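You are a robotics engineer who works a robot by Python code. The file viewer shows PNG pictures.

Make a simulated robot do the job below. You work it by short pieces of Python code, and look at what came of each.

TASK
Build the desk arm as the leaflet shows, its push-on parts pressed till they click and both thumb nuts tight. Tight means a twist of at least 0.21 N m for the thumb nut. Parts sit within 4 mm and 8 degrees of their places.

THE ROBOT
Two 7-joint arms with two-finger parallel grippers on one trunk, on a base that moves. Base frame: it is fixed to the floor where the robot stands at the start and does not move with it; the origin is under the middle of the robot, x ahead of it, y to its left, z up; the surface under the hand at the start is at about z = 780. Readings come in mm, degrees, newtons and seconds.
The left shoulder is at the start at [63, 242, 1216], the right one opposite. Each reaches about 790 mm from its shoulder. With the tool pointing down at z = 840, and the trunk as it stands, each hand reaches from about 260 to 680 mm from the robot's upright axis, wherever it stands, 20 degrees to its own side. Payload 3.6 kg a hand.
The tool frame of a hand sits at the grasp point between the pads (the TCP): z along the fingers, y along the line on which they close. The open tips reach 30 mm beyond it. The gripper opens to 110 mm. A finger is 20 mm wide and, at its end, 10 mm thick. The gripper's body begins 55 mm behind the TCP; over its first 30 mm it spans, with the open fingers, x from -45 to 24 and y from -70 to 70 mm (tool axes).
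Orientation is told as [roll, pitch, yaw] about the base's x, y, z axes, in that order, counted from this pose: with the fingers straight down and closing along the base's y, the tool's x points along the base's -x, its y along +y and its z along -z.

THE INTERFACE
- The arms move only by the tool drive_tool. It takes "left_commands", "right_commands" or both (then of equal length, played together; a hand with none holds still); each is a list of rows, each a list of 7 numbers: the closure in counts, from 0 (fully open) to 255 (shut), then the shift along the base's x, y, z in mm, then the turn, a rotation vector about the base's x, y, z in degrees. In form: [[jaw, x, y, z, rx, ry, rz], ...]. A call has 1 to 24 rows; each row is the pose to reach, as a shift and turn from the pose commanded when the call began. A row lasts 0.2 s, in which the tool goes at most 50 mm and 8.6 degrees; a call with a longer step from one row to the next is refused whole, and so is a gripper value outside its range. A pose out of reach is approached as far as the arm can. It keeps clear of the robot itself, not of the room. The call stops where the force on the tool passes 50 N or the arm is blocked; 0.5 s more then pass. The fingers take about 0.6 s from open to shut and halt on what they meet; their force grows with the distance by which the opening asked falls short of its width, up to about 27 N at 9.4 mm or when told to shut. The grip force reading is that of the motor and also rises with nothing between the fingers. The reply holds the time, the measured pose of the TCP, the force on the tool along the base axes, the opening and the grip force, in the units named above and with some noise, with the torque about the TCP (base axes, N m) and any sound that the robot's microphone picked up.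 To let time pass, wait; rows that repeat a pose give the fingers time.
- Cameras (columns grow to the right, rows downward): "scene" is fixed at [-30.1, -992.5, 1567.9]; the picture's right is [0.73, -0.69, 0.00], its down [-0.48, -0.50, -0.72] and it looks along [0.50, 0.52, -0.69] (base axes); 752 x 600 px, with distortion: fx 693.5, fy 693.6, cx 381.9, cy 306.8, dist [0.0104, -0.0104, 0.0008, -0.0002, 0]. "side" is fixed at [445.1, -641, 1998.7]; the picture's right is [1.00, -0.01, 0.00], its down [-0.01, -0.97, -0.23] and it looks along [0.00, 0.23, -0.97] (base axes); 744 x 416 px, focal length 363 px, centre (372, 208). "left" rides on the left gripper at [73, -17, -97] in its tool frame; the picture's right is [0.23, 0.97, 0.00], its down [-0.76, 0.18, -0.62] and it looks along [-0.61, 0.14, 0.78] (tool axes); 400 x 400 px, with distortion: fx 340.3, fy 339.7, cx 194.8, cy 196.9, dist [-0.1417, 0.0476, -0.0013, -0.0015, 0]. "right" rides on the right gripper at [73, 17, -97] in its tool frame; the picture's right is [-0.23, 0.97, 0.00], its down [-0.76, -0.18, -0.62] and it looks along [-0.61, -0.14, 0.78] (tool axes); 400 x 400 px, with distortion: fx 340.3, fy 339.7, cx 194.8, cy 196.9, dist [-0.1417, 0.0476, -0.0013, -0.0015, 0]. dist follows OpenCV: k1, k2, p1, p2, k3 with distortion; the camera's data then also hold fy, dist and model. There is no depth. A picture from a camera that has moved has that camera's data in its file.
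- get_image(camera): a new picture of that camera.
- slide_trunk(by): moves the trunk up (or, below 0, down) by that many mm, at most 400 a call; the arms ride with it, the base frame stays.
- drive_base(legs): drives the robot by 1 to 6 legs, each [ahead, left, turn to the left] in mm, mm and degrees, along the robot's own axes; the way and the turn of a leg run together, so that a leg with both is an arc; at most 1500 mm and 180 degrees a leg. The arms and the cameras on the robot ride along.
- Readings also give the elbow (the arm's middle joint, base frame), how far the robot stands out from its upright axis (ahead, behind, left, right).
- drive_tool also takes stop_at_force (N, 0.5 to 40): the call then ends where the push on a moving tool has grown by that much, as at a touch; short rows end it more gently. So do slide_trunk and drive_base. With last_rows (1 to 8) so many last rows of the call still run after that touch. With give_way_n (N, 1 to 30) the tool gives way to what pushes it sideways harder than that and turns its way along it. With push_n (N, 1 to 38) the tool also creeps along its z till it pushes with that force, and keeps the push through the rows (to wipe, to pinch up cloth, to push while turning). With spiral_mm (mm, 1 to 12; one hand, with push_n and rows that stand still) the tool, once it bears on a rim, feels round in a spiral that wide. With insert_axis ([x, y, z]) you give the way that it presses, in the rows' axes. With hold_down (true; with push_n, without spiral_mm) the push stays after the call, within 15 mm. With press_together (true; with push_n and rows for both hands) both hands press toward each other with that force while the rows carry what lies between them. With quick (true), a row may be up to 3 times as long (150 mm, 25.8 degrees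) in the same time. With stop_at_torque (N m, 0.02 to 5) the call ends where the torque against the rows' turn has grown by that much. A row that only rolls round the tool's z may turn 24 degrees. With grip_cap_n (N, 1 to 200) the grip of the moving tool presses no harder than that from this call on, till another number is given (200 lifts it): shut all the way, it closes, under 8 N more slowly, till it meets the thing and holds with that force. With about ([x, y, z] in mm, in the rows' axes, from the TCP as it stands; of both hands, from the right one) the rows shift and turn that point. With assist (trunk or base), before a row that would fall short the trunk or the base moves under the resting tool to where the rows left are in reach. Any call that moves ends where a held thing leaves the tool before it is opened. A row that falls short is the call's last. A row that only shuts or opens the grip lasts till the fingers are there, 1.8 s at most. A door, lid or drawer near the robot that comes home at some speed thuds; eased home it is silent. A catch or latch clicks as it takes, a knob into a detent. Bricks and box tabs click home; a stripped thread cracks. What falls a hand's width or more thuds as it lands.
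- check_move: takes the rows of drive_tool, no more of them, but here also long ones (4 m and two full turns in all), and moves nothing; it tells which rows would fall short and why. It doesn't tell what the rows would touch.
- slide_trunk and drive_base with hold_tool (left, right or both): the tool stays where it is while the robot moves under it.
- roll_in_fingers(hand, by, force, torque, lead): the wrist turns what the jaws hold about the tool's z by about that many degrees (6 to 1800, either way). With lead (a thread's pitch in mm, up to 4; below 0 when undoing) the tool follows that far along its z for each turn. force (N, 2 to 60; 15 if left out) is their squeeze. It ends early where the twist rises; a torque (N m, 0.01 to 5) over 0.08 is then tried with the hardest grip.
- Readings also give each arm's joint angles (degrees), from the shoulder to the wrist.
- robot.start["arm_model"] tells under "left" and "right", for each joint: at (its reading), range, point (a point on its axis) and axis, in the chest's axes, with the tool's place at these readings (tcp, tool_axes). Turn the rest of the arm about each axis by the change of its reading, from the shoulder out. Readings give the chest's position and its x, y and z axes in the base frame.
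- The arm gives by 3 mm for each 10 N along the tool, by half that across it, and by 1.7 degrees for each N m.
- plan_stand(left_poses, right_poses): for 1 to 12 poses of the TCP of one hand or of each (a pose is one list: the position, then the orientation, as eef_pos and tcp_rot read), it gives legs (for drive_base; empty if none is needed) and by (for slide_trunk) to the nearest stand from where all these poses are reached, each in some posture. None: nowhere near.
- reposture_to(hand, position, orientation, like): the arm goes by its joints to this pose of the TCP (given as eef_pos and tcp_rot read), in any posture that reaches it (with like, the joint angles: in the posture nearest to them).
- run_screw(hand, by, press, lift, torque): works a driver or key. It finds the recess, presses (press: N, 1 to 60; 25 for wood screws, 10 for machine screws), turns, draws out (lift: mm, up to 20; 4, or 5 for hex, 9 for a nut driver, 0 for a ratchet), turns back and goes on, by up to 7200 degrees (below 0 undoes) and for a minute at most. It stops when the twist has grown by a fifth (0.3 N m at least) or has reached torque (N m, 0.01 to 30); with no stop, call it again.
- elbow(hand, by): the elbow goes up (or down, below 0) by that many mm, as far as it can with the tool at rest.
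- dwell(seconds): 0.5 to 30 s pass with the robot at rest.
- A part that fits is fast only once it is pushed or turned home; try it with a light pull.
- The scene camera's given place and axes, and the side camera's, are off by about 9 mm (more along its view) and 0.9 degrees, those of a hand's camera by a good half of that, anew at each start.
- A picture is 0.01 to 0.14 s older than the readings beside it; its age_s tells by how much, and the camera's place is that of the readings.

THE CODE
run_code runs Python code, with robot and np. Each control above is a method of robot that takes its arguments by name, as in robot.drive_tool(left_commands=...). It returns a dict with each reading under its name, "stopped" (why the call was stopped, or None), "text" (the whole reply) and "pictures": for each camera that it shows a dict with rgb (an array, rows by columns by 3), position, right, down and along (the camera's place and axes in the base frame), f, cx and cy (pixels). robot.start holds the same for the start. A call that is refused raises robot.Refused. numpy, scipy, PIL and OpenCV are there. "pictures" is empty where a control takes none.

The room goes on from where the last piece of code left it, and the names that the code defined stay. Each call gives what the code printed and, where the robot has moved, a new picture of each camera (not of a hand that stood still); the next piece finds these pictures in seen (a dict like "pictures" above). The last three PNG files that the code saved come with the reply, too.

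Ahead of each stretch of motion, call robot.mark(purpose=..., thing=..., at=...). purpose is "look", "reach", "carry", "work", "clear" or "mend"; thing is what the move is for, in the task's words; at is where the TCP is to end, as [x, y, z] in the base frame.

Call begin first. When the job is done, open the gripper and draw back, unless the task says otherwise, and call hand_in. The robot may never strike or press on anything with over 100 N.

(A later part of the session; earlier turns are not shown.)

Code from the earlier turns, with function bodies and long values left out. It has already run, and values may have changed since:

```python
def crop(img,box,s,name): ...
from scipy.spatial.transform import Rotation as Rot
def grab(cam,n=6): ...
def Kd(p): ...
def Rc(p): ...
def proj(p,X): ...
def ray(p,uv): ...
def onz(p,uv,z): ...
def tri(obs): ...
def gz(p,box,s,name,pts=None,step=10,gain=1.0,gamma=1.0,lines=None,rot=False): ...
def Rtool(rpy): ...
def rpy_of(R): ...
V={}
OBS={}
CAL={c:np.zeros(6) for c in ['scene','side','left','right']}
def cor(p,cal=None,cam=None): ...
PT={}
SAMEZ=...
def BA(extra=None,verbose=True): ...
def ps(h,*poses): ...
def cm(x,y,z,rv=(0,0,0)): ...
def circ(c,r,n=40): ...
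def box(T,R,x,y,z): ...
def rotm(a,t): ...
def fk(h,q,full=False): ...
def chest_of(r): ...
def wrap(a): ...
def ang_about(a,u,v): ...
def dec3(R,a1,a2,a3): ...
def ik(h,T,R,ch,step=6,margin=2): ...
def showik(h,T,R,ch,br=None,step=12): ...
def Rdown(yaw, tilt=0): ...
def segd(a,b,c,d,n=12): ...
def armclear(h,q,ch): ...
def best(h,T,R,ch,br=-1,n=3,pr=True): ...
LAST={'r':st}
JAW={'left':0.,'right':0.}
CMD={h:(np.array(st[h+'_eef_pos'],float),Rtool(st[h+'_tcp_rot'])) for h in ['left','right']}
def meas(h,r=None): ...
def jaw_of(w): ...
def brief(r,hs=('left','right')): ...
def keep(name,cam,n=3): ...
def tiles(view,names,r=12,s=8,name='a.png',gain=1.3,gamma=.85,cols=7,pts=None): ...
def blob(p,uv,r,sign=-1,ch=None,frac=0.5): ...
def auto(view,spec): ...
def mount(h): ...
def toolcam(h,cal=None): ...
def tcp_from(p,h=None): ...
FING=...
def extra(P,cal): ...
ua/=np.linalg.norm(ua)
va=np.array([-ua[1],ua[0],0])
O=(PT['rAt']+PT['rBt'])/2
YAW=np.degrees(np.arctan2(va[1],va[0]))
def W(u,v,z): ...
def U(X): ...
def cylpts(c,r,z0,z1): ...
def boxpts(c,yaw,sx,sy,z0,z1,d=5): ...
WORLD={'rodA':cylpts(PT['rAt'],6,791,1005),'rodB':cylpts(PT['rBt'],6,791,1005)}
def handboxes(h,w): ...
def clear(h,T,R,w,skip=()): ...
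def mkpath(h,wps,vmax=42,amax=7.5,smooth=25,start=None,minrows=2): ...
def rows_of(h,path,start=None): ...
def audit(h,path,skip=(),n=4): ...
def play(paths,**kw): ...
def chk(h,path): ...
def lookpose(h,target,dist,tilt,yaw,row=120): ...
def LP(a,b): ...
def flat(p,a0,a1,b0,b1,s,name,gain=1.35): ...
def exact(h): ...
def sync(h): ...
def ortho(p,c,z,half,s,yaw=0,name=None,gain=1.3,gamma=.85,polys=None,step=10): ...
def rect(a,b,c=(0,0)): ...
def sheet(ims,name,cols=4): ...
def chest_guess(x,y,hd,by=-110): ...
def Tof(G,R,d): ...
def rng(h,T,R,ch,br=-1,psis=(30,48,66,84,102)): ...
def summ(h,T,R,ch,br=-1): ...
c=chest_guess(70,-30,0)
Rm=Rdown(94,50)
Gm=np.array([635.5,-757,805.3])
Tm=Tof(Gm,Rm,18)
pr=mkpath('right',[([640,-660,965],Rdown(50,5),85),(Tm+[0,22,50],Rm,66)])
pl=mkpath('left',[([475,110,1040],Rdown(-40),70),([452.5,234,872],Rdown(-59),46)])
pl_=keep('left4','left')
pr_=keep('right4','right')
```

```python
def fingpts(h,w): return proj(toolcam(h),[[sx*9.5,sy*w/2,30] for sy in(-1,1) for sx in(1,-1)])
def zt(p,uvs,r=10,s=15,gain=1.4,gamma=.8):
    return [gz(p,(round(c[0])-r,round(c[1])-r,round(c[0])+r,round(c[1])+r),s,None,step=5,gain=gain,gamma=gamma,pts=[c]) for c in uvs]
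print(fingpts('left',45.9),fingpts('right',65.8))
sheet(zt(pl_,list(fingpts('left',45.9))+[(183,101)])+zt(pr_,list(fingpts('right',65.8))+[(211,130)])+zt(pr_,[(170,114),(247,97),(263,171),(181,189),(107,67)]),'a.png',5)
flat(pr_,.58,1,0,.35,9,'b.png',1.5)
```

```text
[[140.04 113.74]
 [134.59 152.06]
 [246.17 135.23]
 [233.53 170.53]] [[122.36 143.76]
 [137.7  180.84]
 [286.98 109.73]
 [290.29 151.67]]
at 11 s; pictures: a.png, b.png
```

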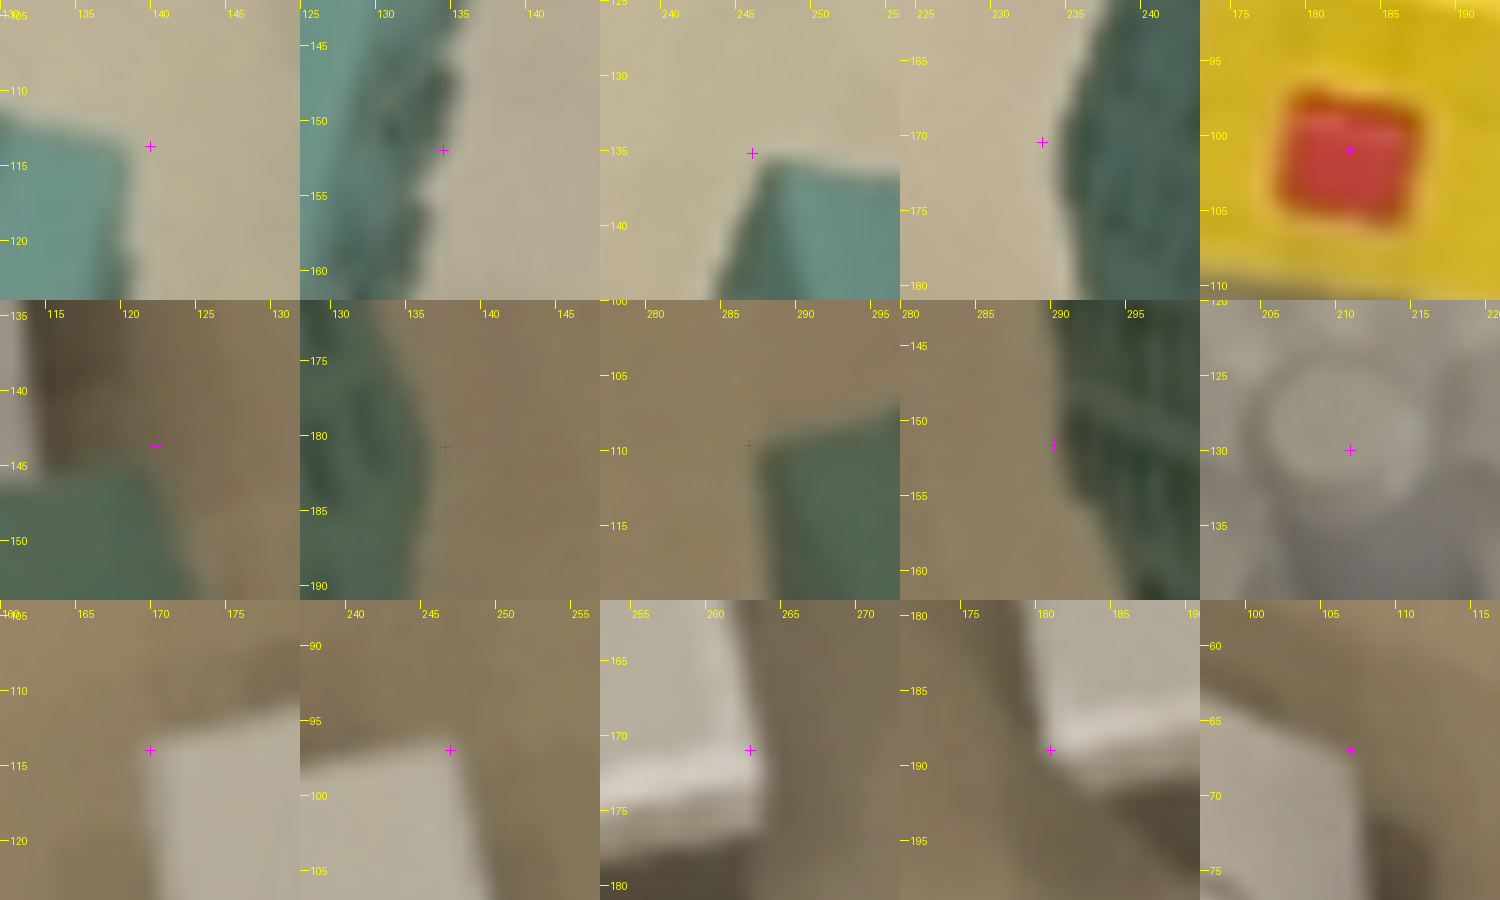

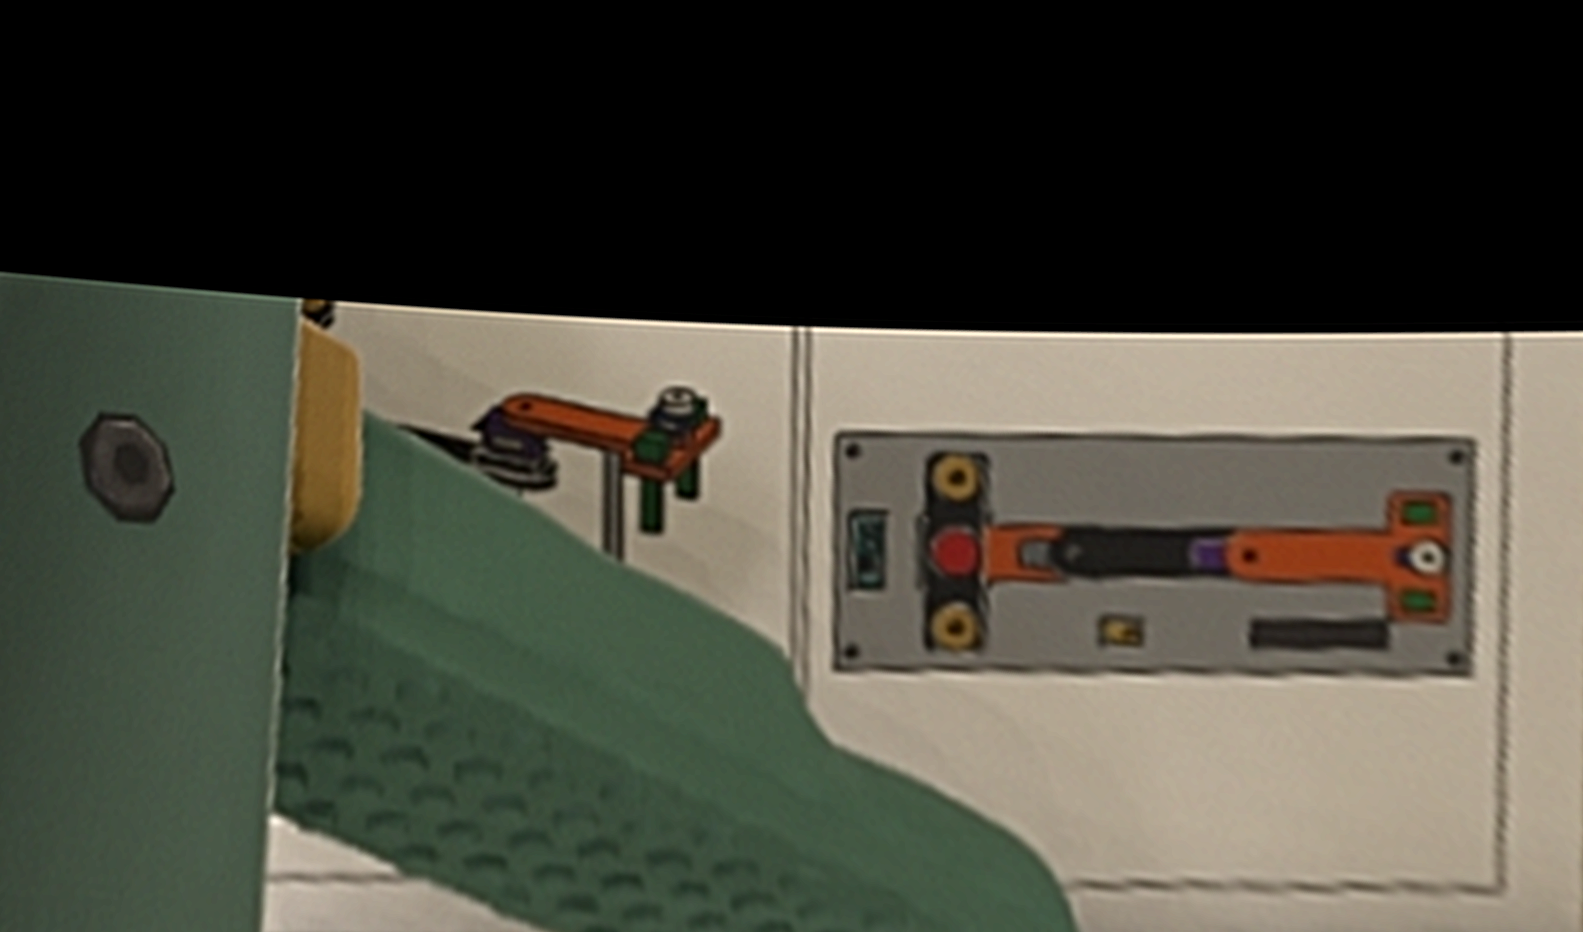

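```python
OBS['left4']=dict(ydot=(182.8,101.9))
OBS['right4']=dict(mot=(210.2,128.6),m1=(169.6,113.5),m2=(247.3,96.3),m3=(263.6,172.5),m4=(180.8,188.6),LBR=(107.2,67.4))
OBS['scene0'].update(m1=(627.8,384.8),m2=(613.5,402.8),m3=(586.5,387.2),m4=(601.3,370.2),LBR=(677,399))
OBS['side0'].update(m1=(443.4,336.7),m2=(429.2,338.1),m3=(427.6,323.4),m4=(441.8,322.2),LBR=(458,354.3))
SAMEZ.append(['m1','m2','m3','m4'])
FOBS={'left':[(110.2,s,uv) for s,uv in FING['left']]+[(45.9,(1,-1),(138.7,113.3)),(45.9,(1,1),(247,135.2)),(45.9,(-1,1),(234.4,171.2))],
      'right':[(110.4,s,uv) for s,uv in FING['right']]+[(65.8,(1,-1),(121.6,144.5)),(65.8,(-1,-1),(136.8,181.2)),(65.8,(1,1),(287.4,109.6)),(65.8,(-1,1),(290.8,152))]}
FP=[9.5,0.45,30]
def extra(P,cal):
    r=[]
    for h in FOBS:
        p=toolcam(h,cal[h]);X=[[s[0]*FP[0],s[1]*(w/2+FP[1]),FP[2]] for w,s,uv in FOBS[h]]
        r.append((proj(p,X)-[uv for w,s,uv in FOBS[h]]).ravel()/0.6)
    return np.concatenate(r)
for FP in ([9.7,.6,30],[9.7,.8,29],[9.7,.8,31]):
    s=BA(extra);print(FP,s.cost,extra(PT,CAL))
    print({n:PT[n].round(1).tolist() for n in ['mot','m1','m2','m3','m4','ydot','tp1','tp3','cNL','rAt']})
```

```text
scene0 rms 0.19 {'LBR': (-1.0, 0.7)}
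side0 rms 0.20 {}
left0 rms 0.17 {}
right0 rms 0.19 {}
right1 rms 0.16 {}
left1 rms 0.14 {}
right2 rms 0.18 {}
left2 rms 0.17 {}
left4 rms 0.14 {}
right4 rms 0.62 {'LBR': (-1.8, -0.6)}
{'scene': array([-0.35, 11.58, -3.57,  0.52,  0.36,  0.39]), 'side': array([ 2.23, -6.7 ,  7.75, -0.78, -0.44, -0.18]), 'left': array([ 2.53,  1.47, -3.74, -0.55, -0.12,  0.4 ]), 'right': array([-3.45, -0.66,  7.5 , -0.08, -0.65,  0.08])}
[9.7, 0.6, 30] 67.03459449675807 [-0.91  0.47  0.01  0.38  0.34 -0.14  0.81 -0.3   0.49  0.34 -0.04 -0.14 -0.22 -0.66 -0.33 -0.67  0.51 -0.55 -0.02  0.32  0.13  1.23  0.04 -0.78  0.84  0.27
 -0.53 -0.24 -0.22 -0.22]
{'mot': [635.5, -760.6, 826.8], 'm1': [658.8, -780.5, 808.3], 'm2': [616.1, -783.9, 808.2], 'm3': [613.1, -741.5, 808.1], 'm4': [655.8, -738.3, 808.1], 'ydot': [450.2, 231.5, 800.4], 'tp1': [503.2, -630.7, 787.1], 'tp3': [600.3, -604.8, 787.1], 'cNL': [325.3, -117.3, 788.5], 'rAt': [359.2, -194.1, 1003.0]}
scene0 rms 0.20 {'LBR': (-1.0, 0.8)}
side0 rms 0.20 {}
left0 rms 0.17 {}
right0 rms 0.18 {}
right1 rms 0.16 {}
left1 rms 0.14 {}
right2 rms 0.17 {}
left2 rms 0.16 {}
left4 rms 0.16 {}
right4 rms 0.62 {'LBR': (-1.8, -0.6)}
{'scene': array([-0.43, 10.9 , -3.77,  0.56,  0.34,  0.39]), 'side': array([ 1.81, -6.52,  7.07, -0.73, -0.43, -0.19]), 'left': array([ 2.37,  2.15, -5.13, -0.57, -0.06,  0.42]), 'right': array([-3.66,  0.08,  6.18, -0.07, -0.57,  0.1 ])}
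[9.7, 0.8, 29] 65.46639924742308 [-0.86  0.59  0.01  0.25  0.12 -0.09  0.69 -0.49  0.07  0.37  0.29  0.04  0.14 -0.75 -0.27 -0.53  0.43 -0.6  -0.14  0.49 -0.01  1.08 -0.15 -0.58  0.53  0.24
 -0.19 -0.16  0.03 -0.42]
{'mot': [635.4, -759.8, 828.0], 'm1': [658.6, -779.6, 809.5], 'm2': [616.0, -783.0, 809.4], 'm3': [612.9, -740.7, 809.3], 'm4': [655.7, -737.4, 809.3], 'ydot': [449.9, 231.8, 802.2], 'tp1': [503.0, -630.1, 788.7], 'tp3': [600.0, -604.1, 788.6], 'cNL': [325.1, -116.8, 790.1], 'rAt': [358.9, -194.0, 1004.6]}
scene0 rms 0.20 {'LBR': (-1.0, 0.7)}
side0 rms 0.20 {}
left0 rms 0.17 {}
right0 rms 0.19 {}
right1 rms 0.17 {}
left1 rms 0.14 {}
right2 rms 0.19 {}
left2 rms 0.17 {}
left4 rms 0.14 {}
right4 rms 0.60 {'LBR': (-1.8, -0.6)}
{'scene': array([-0.69, 12.04, -4.14,  0.51,  0.39,  0.37]), 'side': array([ 2.06, -7.13,  7.48, -0.82, -0.44, -0.17]), 'left': array([ 2.61,  0.9 , -3.57, -0.57, -0.14,  0.39]), 'right': array([-3.32, -1.28,  7.7 , -0.12, -0.7 ,  0.07])}
[9.7, 0.8, 31] 68.02499993556505 [-0.85  0.58  0.07  0.2   0.17 -0.07  0.75 -0.46 -0.    0.35  0.24  0.02  0.13 -0.75 -0.15 -0.62  0.57 -0.77 -0.13  0.48  0.06  1.1  -0.18 -0.63  0.55  0.12
 -0.3  -0.16 -0.   -0.42]
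{'mot': [635.5, -761.2, 826.5], 'm1': [658.9, -781.1, 807.9], 'm2': [616.1, -784.5, 807.8], 'm3': [613.0, -742.1, 807.7], 'm4': [655.9, -738.9, 807.7], 'ydot': [450.1, 231.5, 799.5], 'tp1': [503.2, -631.1, 786.5], 'tp3': [600.3, -605.2, 786.5], 'cNL': [325.1, -117.4, 787.7], 'rAt': [359.0, -194.1, 1002.3]}
at 11 s; pictures: none, as the robot has not moved
```

```python
for v in OBS: OBS[v].pop('LBR',None)
PT.pop('LBR',None)
FP=[9.7,.8,29.5];s=BA(extra)
print({n:PT[n].round(1).tolist() for n in ['mot','m1','m2','m3','m4','ydot','tp1','tp3','cNL','rAt','rBt']})
def frame():
    global ua,va,O,YAW
    ua=(PT['cNR']+PT['cFR']-PT['cNL']-PT['cFL']);ua[2]=0;ua/=np.linalg.norm(ua);va=np.array([-ua[1],ua[0],0])
    O=(PT['rAt']+PT['rBt'])/2;O[2]=PT['cNL'][2];YAW=np.degrees(np.arctan2(va[1],va[0]));print('frame',O,YAW)
frame();ZT=780.3
mc=np.mean([PT['m%d'%i] for i in(1,2,3,4)],0);print(mc)
def dirv(a): return np.array([np.cos(np.radians(a)),np.sin(np.radians(a)),0])
yc=PT['ydot']+4.3*dirv(33)
print(yc)
sync('left');sync('right')
Rm=Rdown(94.3,50);Gm=mc-[0,0,5.3];Tm=Tof(Gm,Rm,18)
Ty=np.array([yc[0],yc[1],ZT+9+30]);Ry=Rdown(-57)
pr=mkpath('right',[(Tm,Rm,56)],vmax=18);pl=mkpath('left',[(Ty,Ry,34)],vmax=18)
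robot.mark(purpose='reach',thing='stepper motor and yellow switch',at=Tm.round().tolist())
r=play({'right':pr,'left':pl})
def err(h,T,R):
    Te,Re=exact(h);print(h,'at',Te.round(1),'err',(Te-T).round(2),'rot err',np.degrees(Rot.from_matrix(Re@R.T).as_rotvec()).round(2),'eef-cam',(meas(h)[0]-Te).round(1));return Te-T
err('left',Ty,Ry);err('right',Tm,Rm)
```

```text
scene0 rms 0.12 {}
side0 rms 0.20 {}
left0 rms 0.16 {}
right0 rms 0.17 {}
right1 rms 0.14 {}
left1 rms 0.14 {}
right2 rms 0.16 {}
left2 rms 0.13 {}
left4 rms 0.09 {}
right4 rms 0.30 {}
{'scene': array([-2.28, 10.54, -1.95,  0.6 ,  0.44,  0.23]), 'side': array([-1.82, -7.69,  8.59, -0.78, -0.24, -0.26]), 'left': array([ 2.47,  1.57, -4.83, -0.68, -0.08,  0.35]), 'right': array([-3.97, -0.71,  6.52, -0.26, -0.45,  0.1 ])}
{'mot': [635.1, -758.8, 830.6], 'm1': [658.1, -778.4, 812.1], 'm2': [616.0, -781.8, 811.9], 'm3': [613.0, -740.0, 811.9], 'm4': [655.1, -736.8, 812.1], 'ydot': [450.2, 231.6, 801.4], 'tp1': [503.6, -629.4, 790.2], 'tp3': [600.5, -603.4, 790.2], 'cNL': [325.6, -118.0, 791.0], 'rAt': [358.8, -194.3, 1004.8], 'rBt': [457.5, -186.4, 1004.6]}
frame [ 408.12 -190.37  790.95] 4.078523868724988
[ 635.55 -759.27  812.01]
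[453.79 233.9  801.36]
right pos [631.8, -744.6, 819.9] rot [0.1, 50.2, 94.5] F [-0.7, -0.7, 1.2] Tq [0.0, 0.01, -0.07] w 56.4 g 0.1 
   q [-62.7, 137.3, 24.4, 72.6, 89.7, -75.6, -29.0] elb [405.6, -600.0, 1137.5]
left pos [452.7, 233.1, 819.7] rot [0.2, 0.2, -57.2] F [-1.2, 0.3, -0.6] Tq [0.0, -0.01, -0.01] w 35.0 g 0.0 
   q [89.4, 85.2, -95.4, 124.6, 104.2, -89.8, 10.5] elb [225.2, 393.2, 1085.7]
   t 13.0 stopped None chest [151.6, -157.1, 1109.0] {"left joints allow a turn about the tool's z of": [180.0, -160.0], "right joints allow a turn about the tool's z of": [200.0, -140.0]}
left at [450.6 234.  818.6] err [-3.16  0.13 -0.71] rot err [ 0.36  0.09 -0.09] eef-cam [ 2.1 -0.9  1.1]
right at [ 633.  -744.   821.1] err [-1.52  1.49  2.82] rot err [-0.22 -0.11  0.01] eef-cam [-1.2 -0.6 -1.2]
at 13 s; pictures: scene, right, left, side
```

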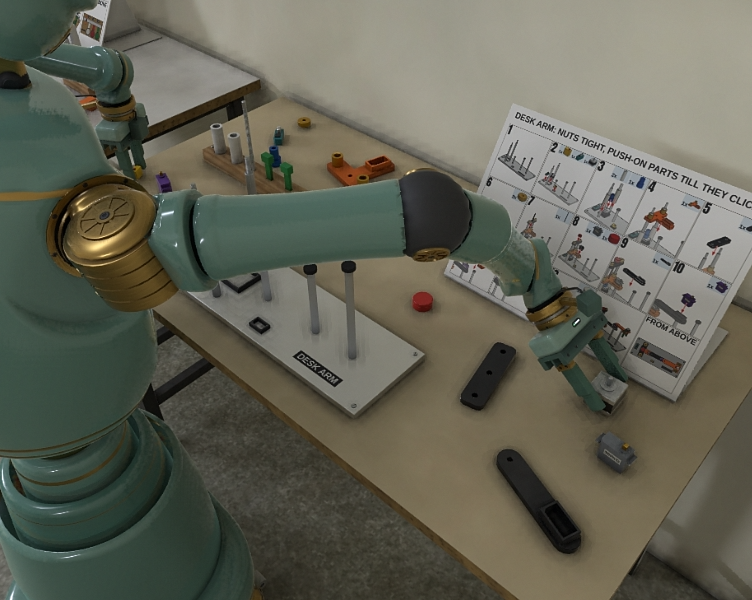

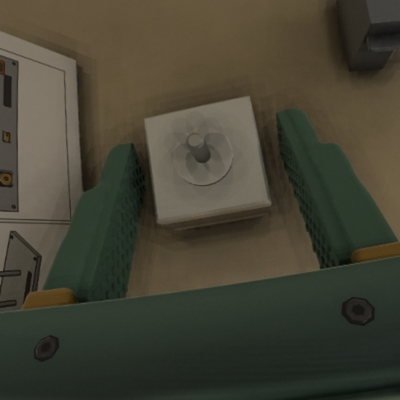

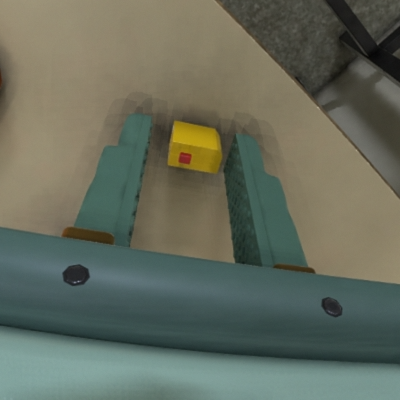

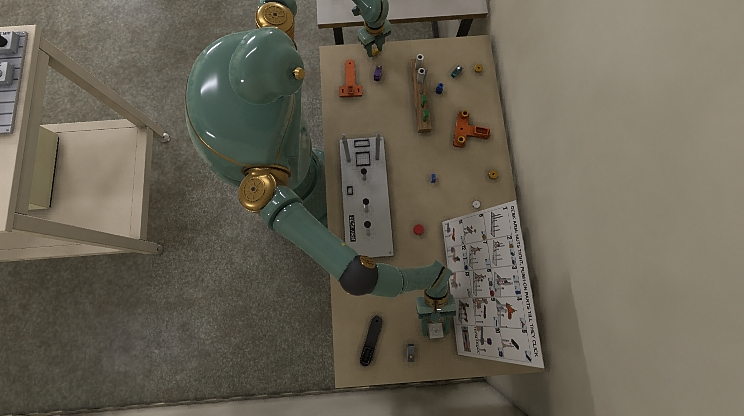

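```python
pl_=keep('left5','left');pr_=keep('right5','right')
yp=proj(pl_,PT['ydot'])
sheet(zt(pr_,proj(pr_,[PT[n] for n in['mot','m1','m2','m3','m4']]),r=15,s=10)+zt(pl_,yp,r=15,s=10),'a.png',6)
print(proj(pr_,[PT[n] for n in['mot','m1','m2','m3','m4']]),yp)
sheet([ortho(pl_,yc,799.5,25,16,-57,polys=[rect(22,11.5)],step=5),ortho(pr_,mc,mc[2],40,10,4.3,polys=[rect(42,42)],step=5)],'b.png',2)
print(r['text'])
```

```text
[[194.93 142.6 ]
 [143.83 119.57]
 [247.86  96.72]
 [268.77 201.86]
 [155.72 221.53]] [[184.  161.7]]
time_s: 13.0
left_eef_pos: [452.7, 233.1, 819.7]
left_tcp_rot: [0.2, 0.2, -57.2]
left_contact_force: [-1.2, 0.3, -0.6]
left_ft_torque: [0.0, -0.01, -0.01]
left_width: 35.0
left_grasp_force: 0.0
left_joint angles: [89.4, 85.2, -95.4, 124.6, 104.2, -89.8, 10.5]
left_elbow: [225.2, 393.2, 1085.7]
right_eef_pos: [631.8, -744.6, 819.9]
right_tcp_rot: [0.1, 50.2, 94.5]
right_contact_force: [-0.7, -0.7, 1.2]
right_ft_torque: [0.0, 0.01, -0.07]
right_width: 56.4
right_grasp_force: 0.1
right_joint angles: [-62.7, 137.3, 24.4, 72.6, 89.7, -75.6, -29.0]
right_elbow: [405.6, -600.0, 1137.5]
left joints allow a turn about the tool's z of: [180.0, -160.0]
right joints allow a turn about the tool's z of: [200.0, -140.0]
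trunk travel left (down, up): [-221.0, 542.0]
robot x, y, heading: [64.2, -154.7, -0.2]
stands out: [616.0, 324.0, 616.0, 618.0]
chest position: [151.6, -157.1, 1109.0]
chest axes: [[0.9741, -0.0002, -0.2261], [0.0002, 1.0, 0.0], [0.2261, 0.0, 0.9741]]
at 13 s; pictures: a.png, b.png
```

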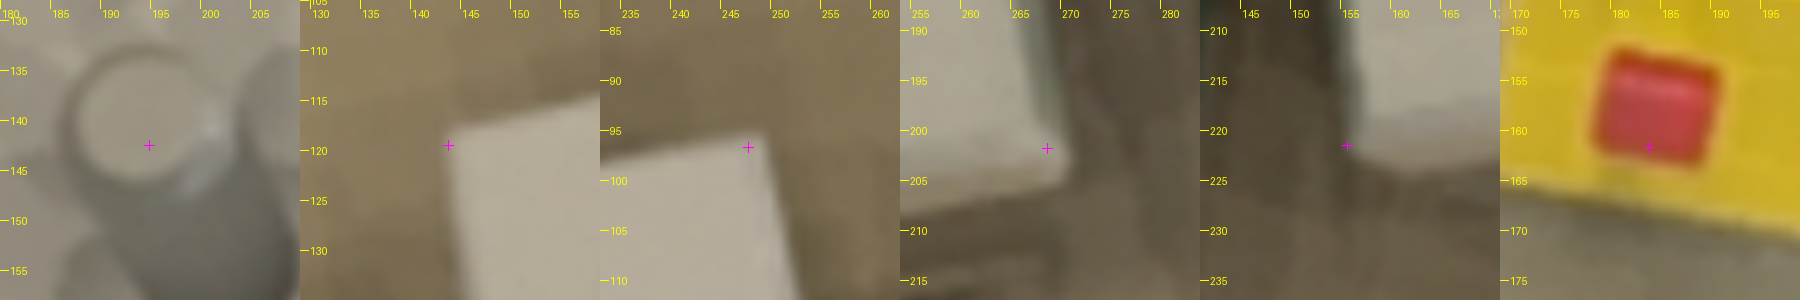

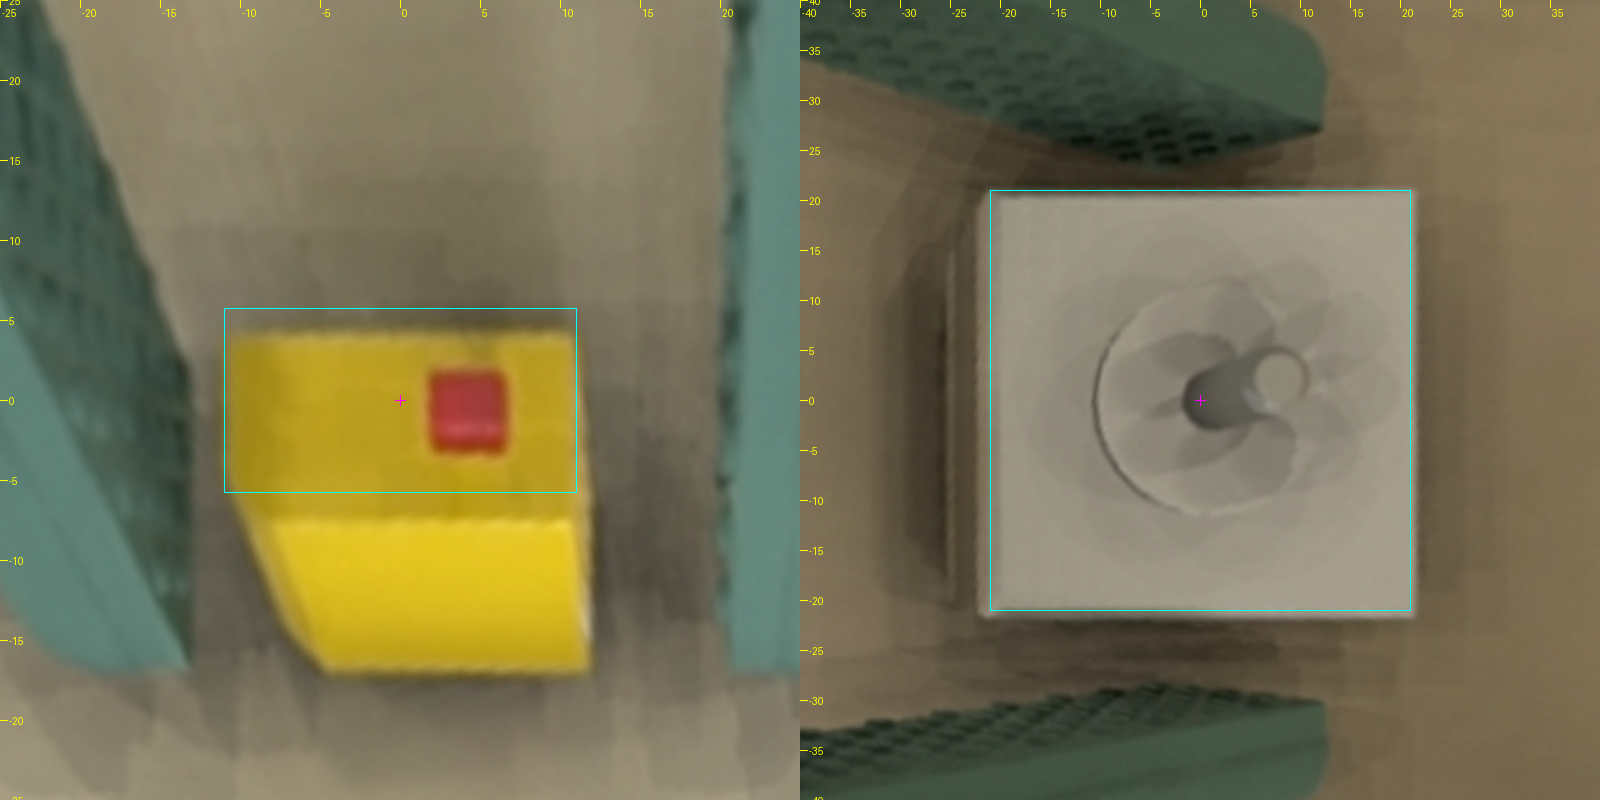

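```python
COV={h:[1.0,0.03] for h in CMD}
def rvd(Ra,Rb): return np.degrees(Rot.from_matrix(Ra@Rb.T).as_rotvec())
def reading(h):
    Tc,Rc_=exact(h);Te,Re=meas(h)
    return (Tc+Te)/2,rotm_v(rvd(Re,Rc_)/2)@Rc_
def rotm_v(v): return Rot.from_rotvec(np.radians(v)).as_matrix()
def update(h,reset=False,resetR=False):
    T,R=CMD[h];Tm,Rm=reading(h);c=COV[h]
    c[0]+=0.1;c[1]+=0.002
    if reset or np.linalg.norm(Tm-T)>5.5: c[0]=1e3
    e=rvd(Rm,R)
    if resetR or np.linalg.norm(e)>1.0: c[1]=1e3
    k=c[0]/(c[0]+1.3);kr=c[1]/(c[1]+0.03)
    print('   innov',h,(Tm-T).round(1),e.round(2),'k %.2f'%k)
    CMD[h]=(T+k*(Tm-T),rotm_v(kr*e)@R);c[0]*=1-k;c[1]*=1-kr
def play(paths,upd=True,**kw):
    n=max(len(p) for p in paths.values());paths={h:list(p)+[p[-1]]*(n-len(p)) for h,p in paths.items()}
    nch=int(np.ceil(n/24));sz=int(np.ceil(n/nch))
    for i in range(0,n,sz):
        r=robot.drive_tool(**{h+'_commands':rows_of(h,p[i:i+sz]) for h,p in paths.items()},**kw);LAST['r']=r
        for h,p in paths.items():
            T,R,j=p[i:i+sz][-1];JAW[h]=j;CMD[h]=(T,R)
        if r['stopped']: break
    brief(r,list(paths))
    rs=bool(r['stopped']) or 'push_n' in kw or 'give_way_n' in kw
    for h in paths:
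        if upd or rs: update(h,rs)
    return r
def keep(name,cam,n=3):
    p=dict(grab(cam,n),cam=cam)
    if cam in CMD:
        T,R=CMD[cam];c,Rm=mount(cam);p['raw']=(p['position'],Rc(p));p['position']=T+R@c;p['right'],p['down'],p['along']=Rm@R.T;p['T']=T;p['R']=R
    V[name]=p;return cor(p)
for h in CMD: update(h)
Tl,Rl=CMD['left'];Tr,Rr=CMD['right']
robot.mark(purpose='reach',thing='stepper motor and yellow switch',at=Tr.round().tolist())
dl=2.4*dirv(33);dr=1.1*dirv(4.3)
pl=[(Tl+dl,Rl,jaw_of(29)),(Tl+dl,Rl,255),(Tl+dl,Rl,255)]
pr=[(Tr+dr,Rr,jaw_of(50)),(Tr+dr,Rr,255),(Tr+dr,Rr,255)]
r=play({'left':pl,'right':pr})
pl_=keep('left6','left');pr_=keep('right6','right')
Tl,Rl=CMD['left'];Tr,Rr=CMD['right'];print(Tl,Tr)
sheet([ortho(pl_,Tl,Tl[2]-20,25,16,-57,polys=[rect(22,11.5)],step=5),ortho(pr_,Tr+18*Rr[:,2],(Tr+18*Rr[:,2])[2]+5.3,40,10,4.3,polys=[rect(42,42)],step=5)],'b.png',2)
```

```text
innov left [-2.1 -0.3 -0.2] [ 0.32  0.01 -0.14] k 0.46
   innov right [-2.1  1.2  2.2] [-0.21 -0.03  0.07] k 0.46
left pos [453.1, 235.2, 818.8] rot [0.2, 0.2, -57.2] F [0.1, 0.8, 0.6] Tq [0.02, 0.01, 0.02] w 21.0 g 27.6 
   q [89.4, 85.0, -95.3, 124.0, 104.4, -89.7, 10.0] elb [224.3, 394.0, 1087.7]
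right pos [632.3, -742.9, 819.6] rot [0.1, 50.2, 94.5] F [-1.2, 0.0, 1.0] Tq [0.03, -0.03, -0.04] w 41.9 g 27.2 
   q [-63.0, 137.5, 24.5, 72.1, 89.8, -75.6, -29.2] elb [408.5, -600.3, 1139.9]
   t 13.8 stopped None chest [151.2, -157.1, 1109.1] {'left_mean force': [-0.58, -0.08, 1.19], 'right_mean force': [-1.2, -0.06, 1.55], "left joints allow a turn about the tool's z of": [180.0, -160.0], "right joints allow a turn about the tool's z of": [200.0, -140.0]}
   innov left [-0.9  0.3  0.1] [ 0.21  0.03 -0.  ] k 0.35
   innov right [-1.6  1.3  0.8] [-0.1   0.02  0.04] k 0.35
[454.51 235.14 819.26] [ 634.1  -744.44  819.58]
at 14 s; pictures: scene, right, left, side, b.png
```

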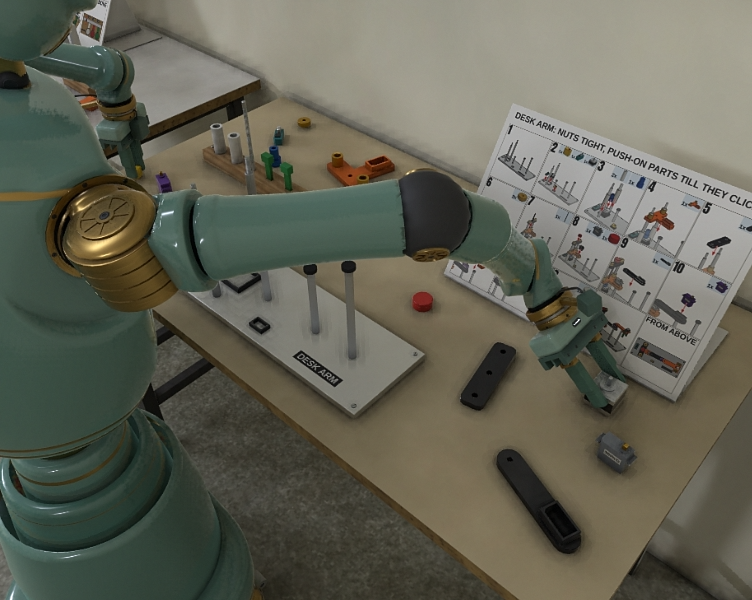

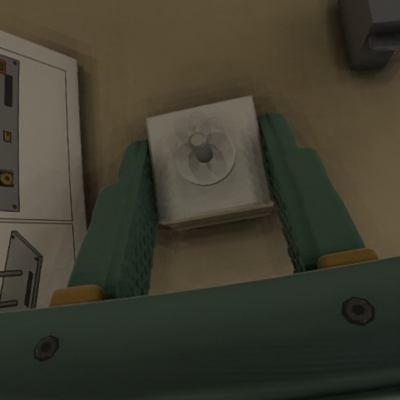

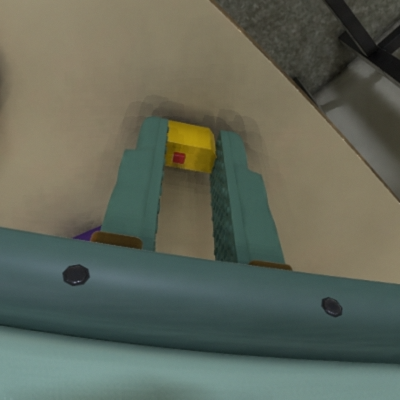

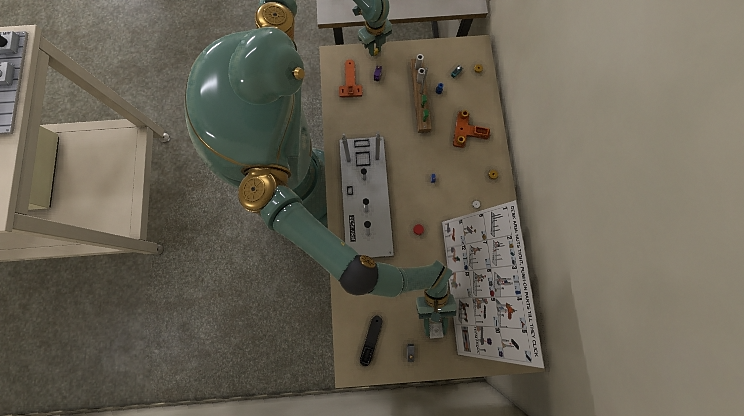

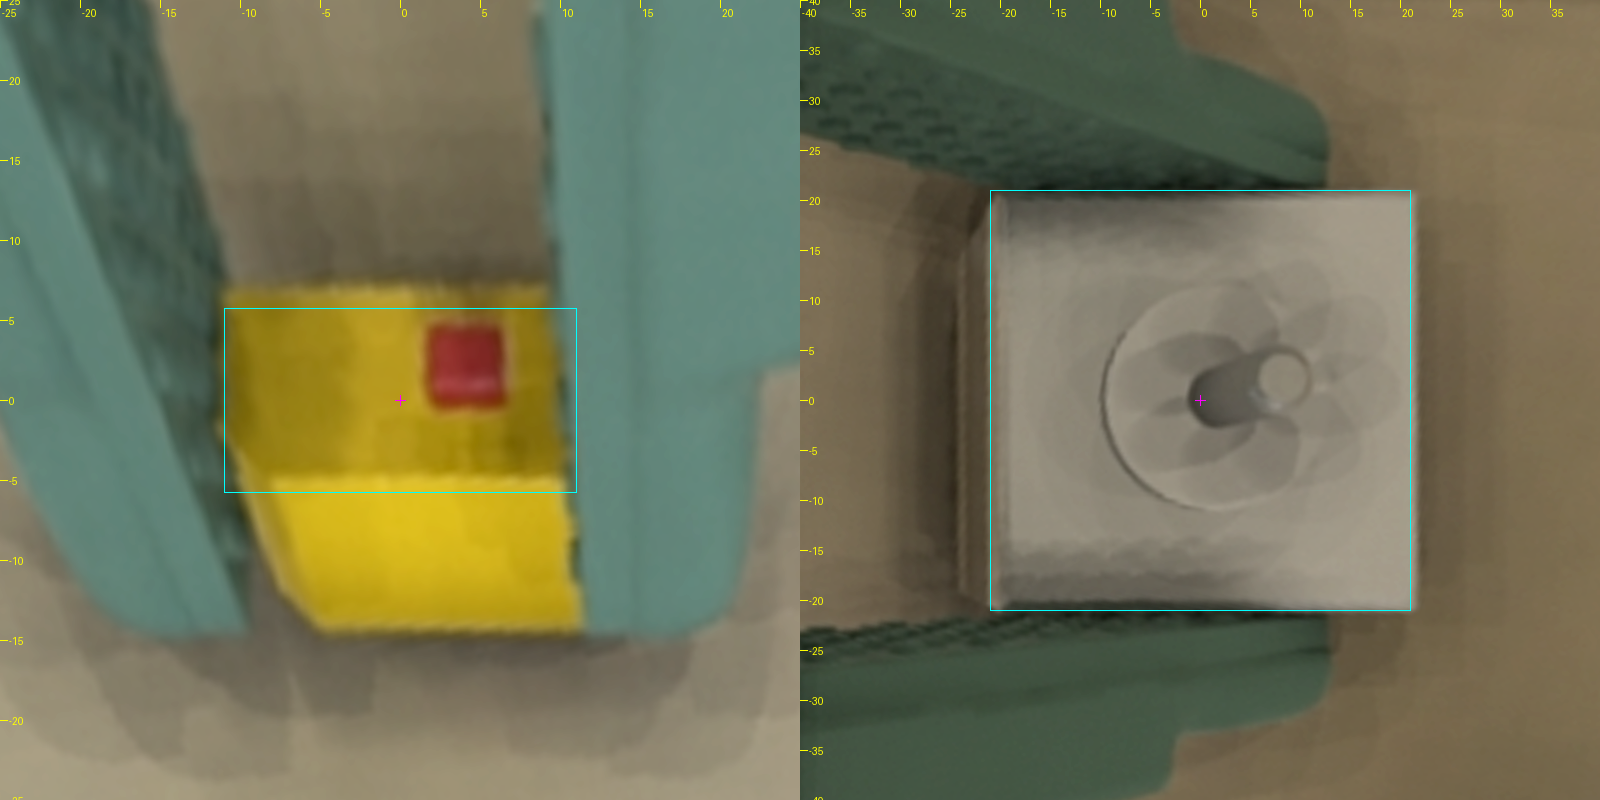

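```python
HELD={}
HELD['left']=dict(R=Rl.T@rotm([0,0,1],np.radians(-57)),p=np.array([-1.3,0,38.8]))   # bottom centre in tool frame
mb=Tr+18*Rr[:,2]+0.6*dirv(-85.7);mb[2]=781.5
HELD['right']=dict(R=Rr.T@rotm([0,0,1],np.radians(4.3)),p=Rr.T@(mb-Tr))
for n in ['motor']: WORLD.pop(n)
pl=mkpath('left',[(Tl+[0,0,70],None,None),([440,130,1050],Rdown(-25),None),([420,-10,1100],Rdown(15),None)])
pr=mkpath('right',[(Tr+[0,0,60],None,None),([540,-600,1030],None,None)],vmax=30)
audit('left',pl);audit('right',pr);chk('left',pl);chk('right',pr)
robot.mark(purpose='carry',thing='yellow switch and stepper motor',at=[444,-200,1100])
r=play({'left':pl,'right':pr})
def drive(legs,**kw):
    r=robot.drive_base(legs=legs,**kw);brief(r);print(r['robot x, y, heading'],r['stands out'])
    import io,contextlib
    for h in CMD:
        CMD[h]=reading(h);COV[h]=[1.3,0.03]
    return r
if not r['stopped'] and r['left_width']>18 and r['right_width']>38: r=drive([[0,0,-28]])
```

```text
left 14 rows; clearance [('table', (16.9, 'tip1', 0)), ('purple', (53.6, 'fing-1', 0)), ('sp1', (114.6, 'bump', 1)), ('rack', (120.7, 'tip1', 1))]
right 12 rows; clearance [('table', (18.0, 'tip1', 0)), ('leaflet', (33.6, 'body', 0)), ('grey', (65.0, 'tip1', 0)), ('p3', (105.0, 'wrist', 8))]
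check: every row is in reach
check: every row is in reach
left pos [419.5, -10.9, 1101.9] rot [-0.1, -0.3, 14.6] F [-0.9, -0.7, -0.6] Tq [0.01, -0.03, -0.04] w 21.0 g 27.0 
   q [149.4, 41.8, -100.1, 126.1, 163.7, -106.8, 129.1] elb [348.6, 271.5, 1283.7]
right pos [538.6, -600.7, 1031.6] rot [0.1, 50.0, 94.7] F [-0.1, -0.3, -2.5] Tq [0.04, -0.01, -0.01] w 41.9 g 26.6 
   q [-20.4, 135.1, 25.3, 117.1, 120.5, -117.7, -4.1] elb [318.2, -610.6, 1283.8]
   t 17.1 stopped None chest [151.7, -157.3, 1108.6] {"left joints allow a turn about the tool's z of": [300.0, -50.0], "right joints allow a turn about the tool's z of": [180.0, -190.0]}
   innov left [-0.3 -0.6  1.8] [-0.07 -0.25 -0.31] k 0.30
   innov right [-1.1 -0.1  1.5] [0.12 0.03 0.22] k 0.30
left pos [449.8, -191.8, 1102.4] rot [0.1, -0.4, -13.2] F [0.2, -0.9, -0.9] Tq [0.04, -0.02, -0.03] w 21.0 g 27.1 
   q [149.3, 41.7, -100.2, 126.0, 163.8, -106.9, 129.2] elb [516.0, 89.5, 1284.0]
right pos [277.2, -769.5, 1030.1] rot [0.0, 49.9, 66.7] F [0.2, 0.3, -3.0] Tq [0.02, -0.03, -0.01] w 41.9 g 26.9 
   q [-20.4, 135.1, 25.3, 117.1, 120.5, -117.6, -4.1] elb [76.8, -674.8, 1284.1]
   t 18.7 stopped None chest [141.9, -195.9, 1108.9] {}
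[72.7, -160.4, -27.9] [523.0, 325.0, 493.0, 533.0]
at 19 s; pictures: scene, right, left, side
```

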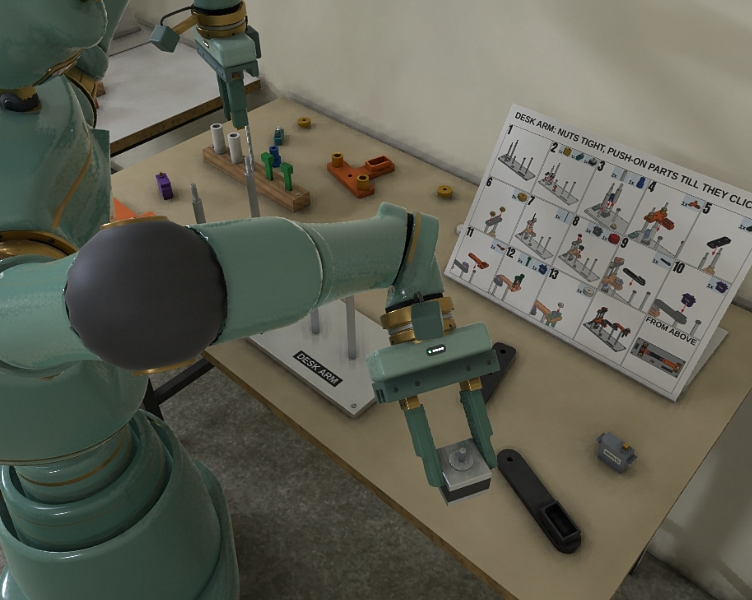

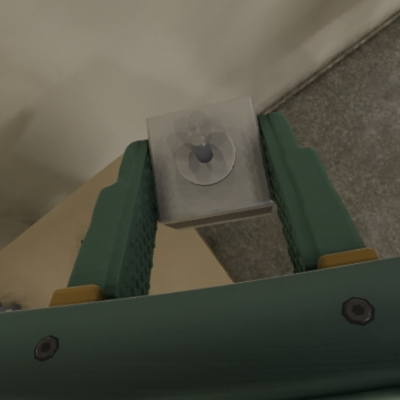

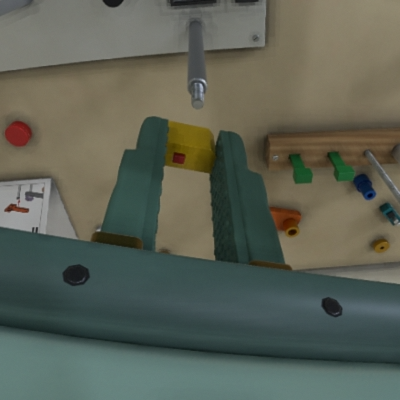

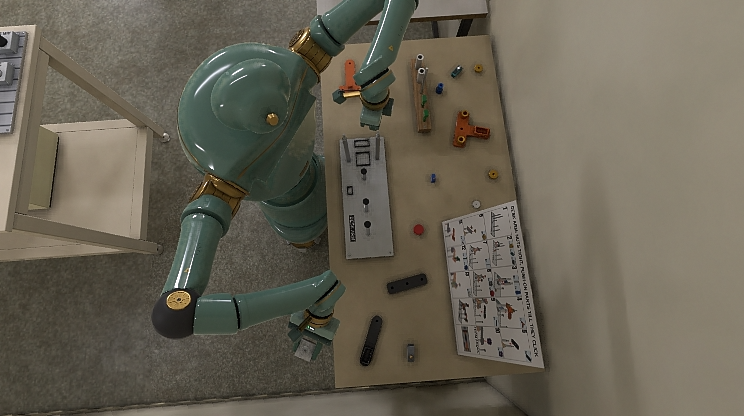

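```python
keep('left7','left')
ch=chest_of(LAST['r'])
YP=W(110.3,-51.3,0)
def handfor(h,P,yaw):
    Rp=rotm([0,0,1],np.radians(yaw));R=Rp@HELD[h]['R'].T
    return np.array(P)-R@HELD[h]['p'],R
Tp,Rp=handfor('left',YP,YAW);print(Tp,rpy_of(Rp))
for dz in (150,70,25,0): rng('left',Tp+[0,0,dz],Rp,ch,psis=(24,30,42,54,66))
pl=mkpath('left',[(Tp+[15,10,250],Rp,None),(Tp+[0,0,170],Rp,None),(Tp+[0,0,75],Rp,None)])
audit('left',pl);chk('left',pl+[(Tp,Rp,255)])
print([ (round(d,1),a,b) for d,a,b in clear('left',Tp,Rp,30)[:8]])
```

```text
[ 363.65 -304.2   829.76] [0.12 0.21 4.  ]
left [ 364. -304.  980.] psi [24] [114]
     24 [ 163.   -1. -126.  124.  157.  -50.  124.] [ 409.  -96. 1366.] m7 c138
     30 [ 159.    2. -122.  124.  152.  -54.  131.] [ 432.  -92. 1354.] m11 c138
     42 [ 150.    7. -115.  124.  144.  -63.  143.] [ 475.  -86. 1324.] m20 c138
     54 [ 140.   11. -108.  124.  139.  -75.  154.] [ 510.  -83. 1286.] m18 c138
     66 [130.  13. -99. 124. 137. -87. 163.] [ 538.  -84. 1241.] m9 c135
left [ 364. -304.  900.] psi [12] [120]
     24 [ 153.   -9. -131.  126.  138.  -36.  132.] [ 426. -150. 1327.] m14 c79
     30 [ 149.   -5. -129.  126.  132.  -41.  140.] [ 448. -143. 1315.] m18 c79
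     42 [ 141.    1. -123.  126.  125.  -53.  151.] [ 489. -129. 1284.] m18 c79
     54 [ 132.    6. -116.  126.  122.  -66.  159.] [ 522. -118. 1244.] m13 c77
     66 [ 122.   10. -109.  126.  120.  -79.  165.] [ 547. -108. 1199.] m7 c74
left [ 364. -304.  855.] psi [12] [126]
     24 [ 147.  -13. -135.  124.  125.  -31.  141.] [ 434. -179. 1296.] m10 c57
     30 [ 143.   -9. -133.  124.  120.  -37.  147.] [ 456. -170. 1284.] m14 c56
     42 [ 135.   -3. -127.  124.  115.  -49.  156.] [ 495. -153. 1254.] m16 c54
     54 [ 127.    3. -121.  124.  112.  -62.  162.] [ 526. -136. 1216.] m10 c52
     66 [ 117.    8. -114.  124.  111.  -75.  167.] [ 549. -121. 1171.] m5 c42
left [ 364. -304.  830.] psi [18] [126]
     24 [ 143.  -15. -138.  123.  118.  -29.  146.] [ 437. -194. 1277.] m8 c48
     30 [ 139.  -12. -135.  123.  114.  -35.  151.] [ 459. -184. 1266.] m11 c47
     42 [ 132.   -5. -130.  123.  109.  -47.  158.] [ 497. -165. 1236.] m14 c45
     54 [ 123.    1. -124.  123.  107.  -60.  163.] [ 528. -146. 1199.] m9 c41
     66 [ 115.    6. -117.  123.  107.  -73.  167.] [ 549. -128. 1155.] m5 c25
left 10 rows; clearance [('p1', (42.1, 'tip1', 9)), ('p2', (45.0, 'body', 9)), ('rodA', (46.6, 'body', 7)), ('rodB', (64.0, 'tip1', 1))]
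check: every row is in reach
[(np.float64(8.7), 'tip-1', 'plate'), (np.float64(8.8), 'tip1', 'plate'), (np.float64(15.0), 'bump', 'p1'), (np.float64(19.4), 'tip-1', 'table'), (np.float64(19.5), 'tip1', 'table'), (np.float64(22.0), 'body', 'p2'), (np.float64(23.4), 'body', 'p1'), (np.float64(28.5), 'flange', 'p2')]
at 19 s; pictures: scene, side
```

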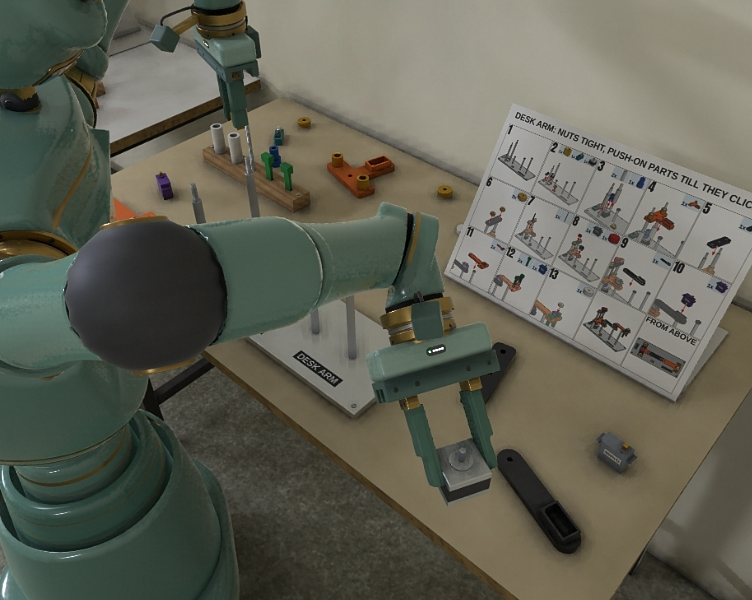

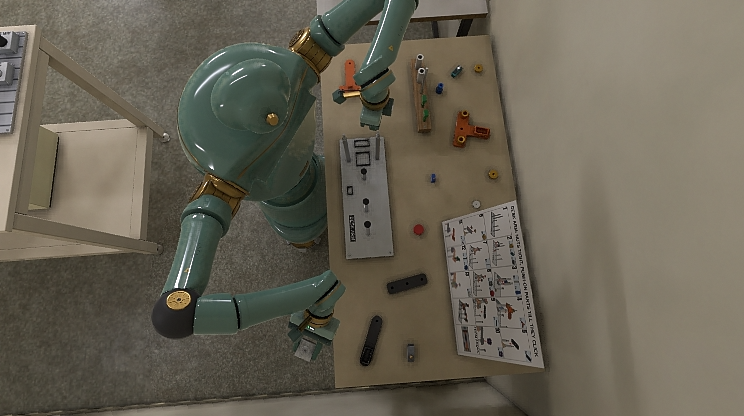

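```python
pl=mkpath('left',[(Tp+[15,10,250],Rp,None),(Tp+[0,0,170],Rp,None),(Tp+[0,0,55],Rp,None)])
robot.mark(purpose='carry',thing='yellow switch',at=Tp.round().tolist())
r=play({'left':pl})
print('armclear',armclear('left',r['left_joint angles'],chest_of(r)))
pl_=keep('left8','left')
sheet([ortho(pl_,YP,O[2]+6,25,16,YAW,polys=[rect(30.5,19.5),rect(23.5,12.5)],step=5),gz(pl_,(0,0,400,400),2,None,step=20,pts=proj(pl_,[PT['lFL'],PT['lNL'],PT['p1'],PT['p2']]))],'a.png',2)
```

```text
left pos [360.8, -304.3, 886.1] rot [0.2, 0.3, 4.0] F [0.1, 1.2, 0.3] Tq [0.01, -0.02, 0.01] w 21.0 g 26.7 
   q [129.0, 4.9, -116.8, 125.3, 118.1, -65.8, 160.7] elb [524.4, -125.7, 1232.2]
   t 21.5 stopped None chest [141.6, -195.6, 1110.1] {"left joints allow a turn about the tool's z of": [360.0, -60.0]}
   innov left [-2.6  0.3  1.2] [ 0.06  0.1  -0.02] k 0.52
armclear 67.82517864698079
at 22 s; pictures: scene, left, side, a.png
```

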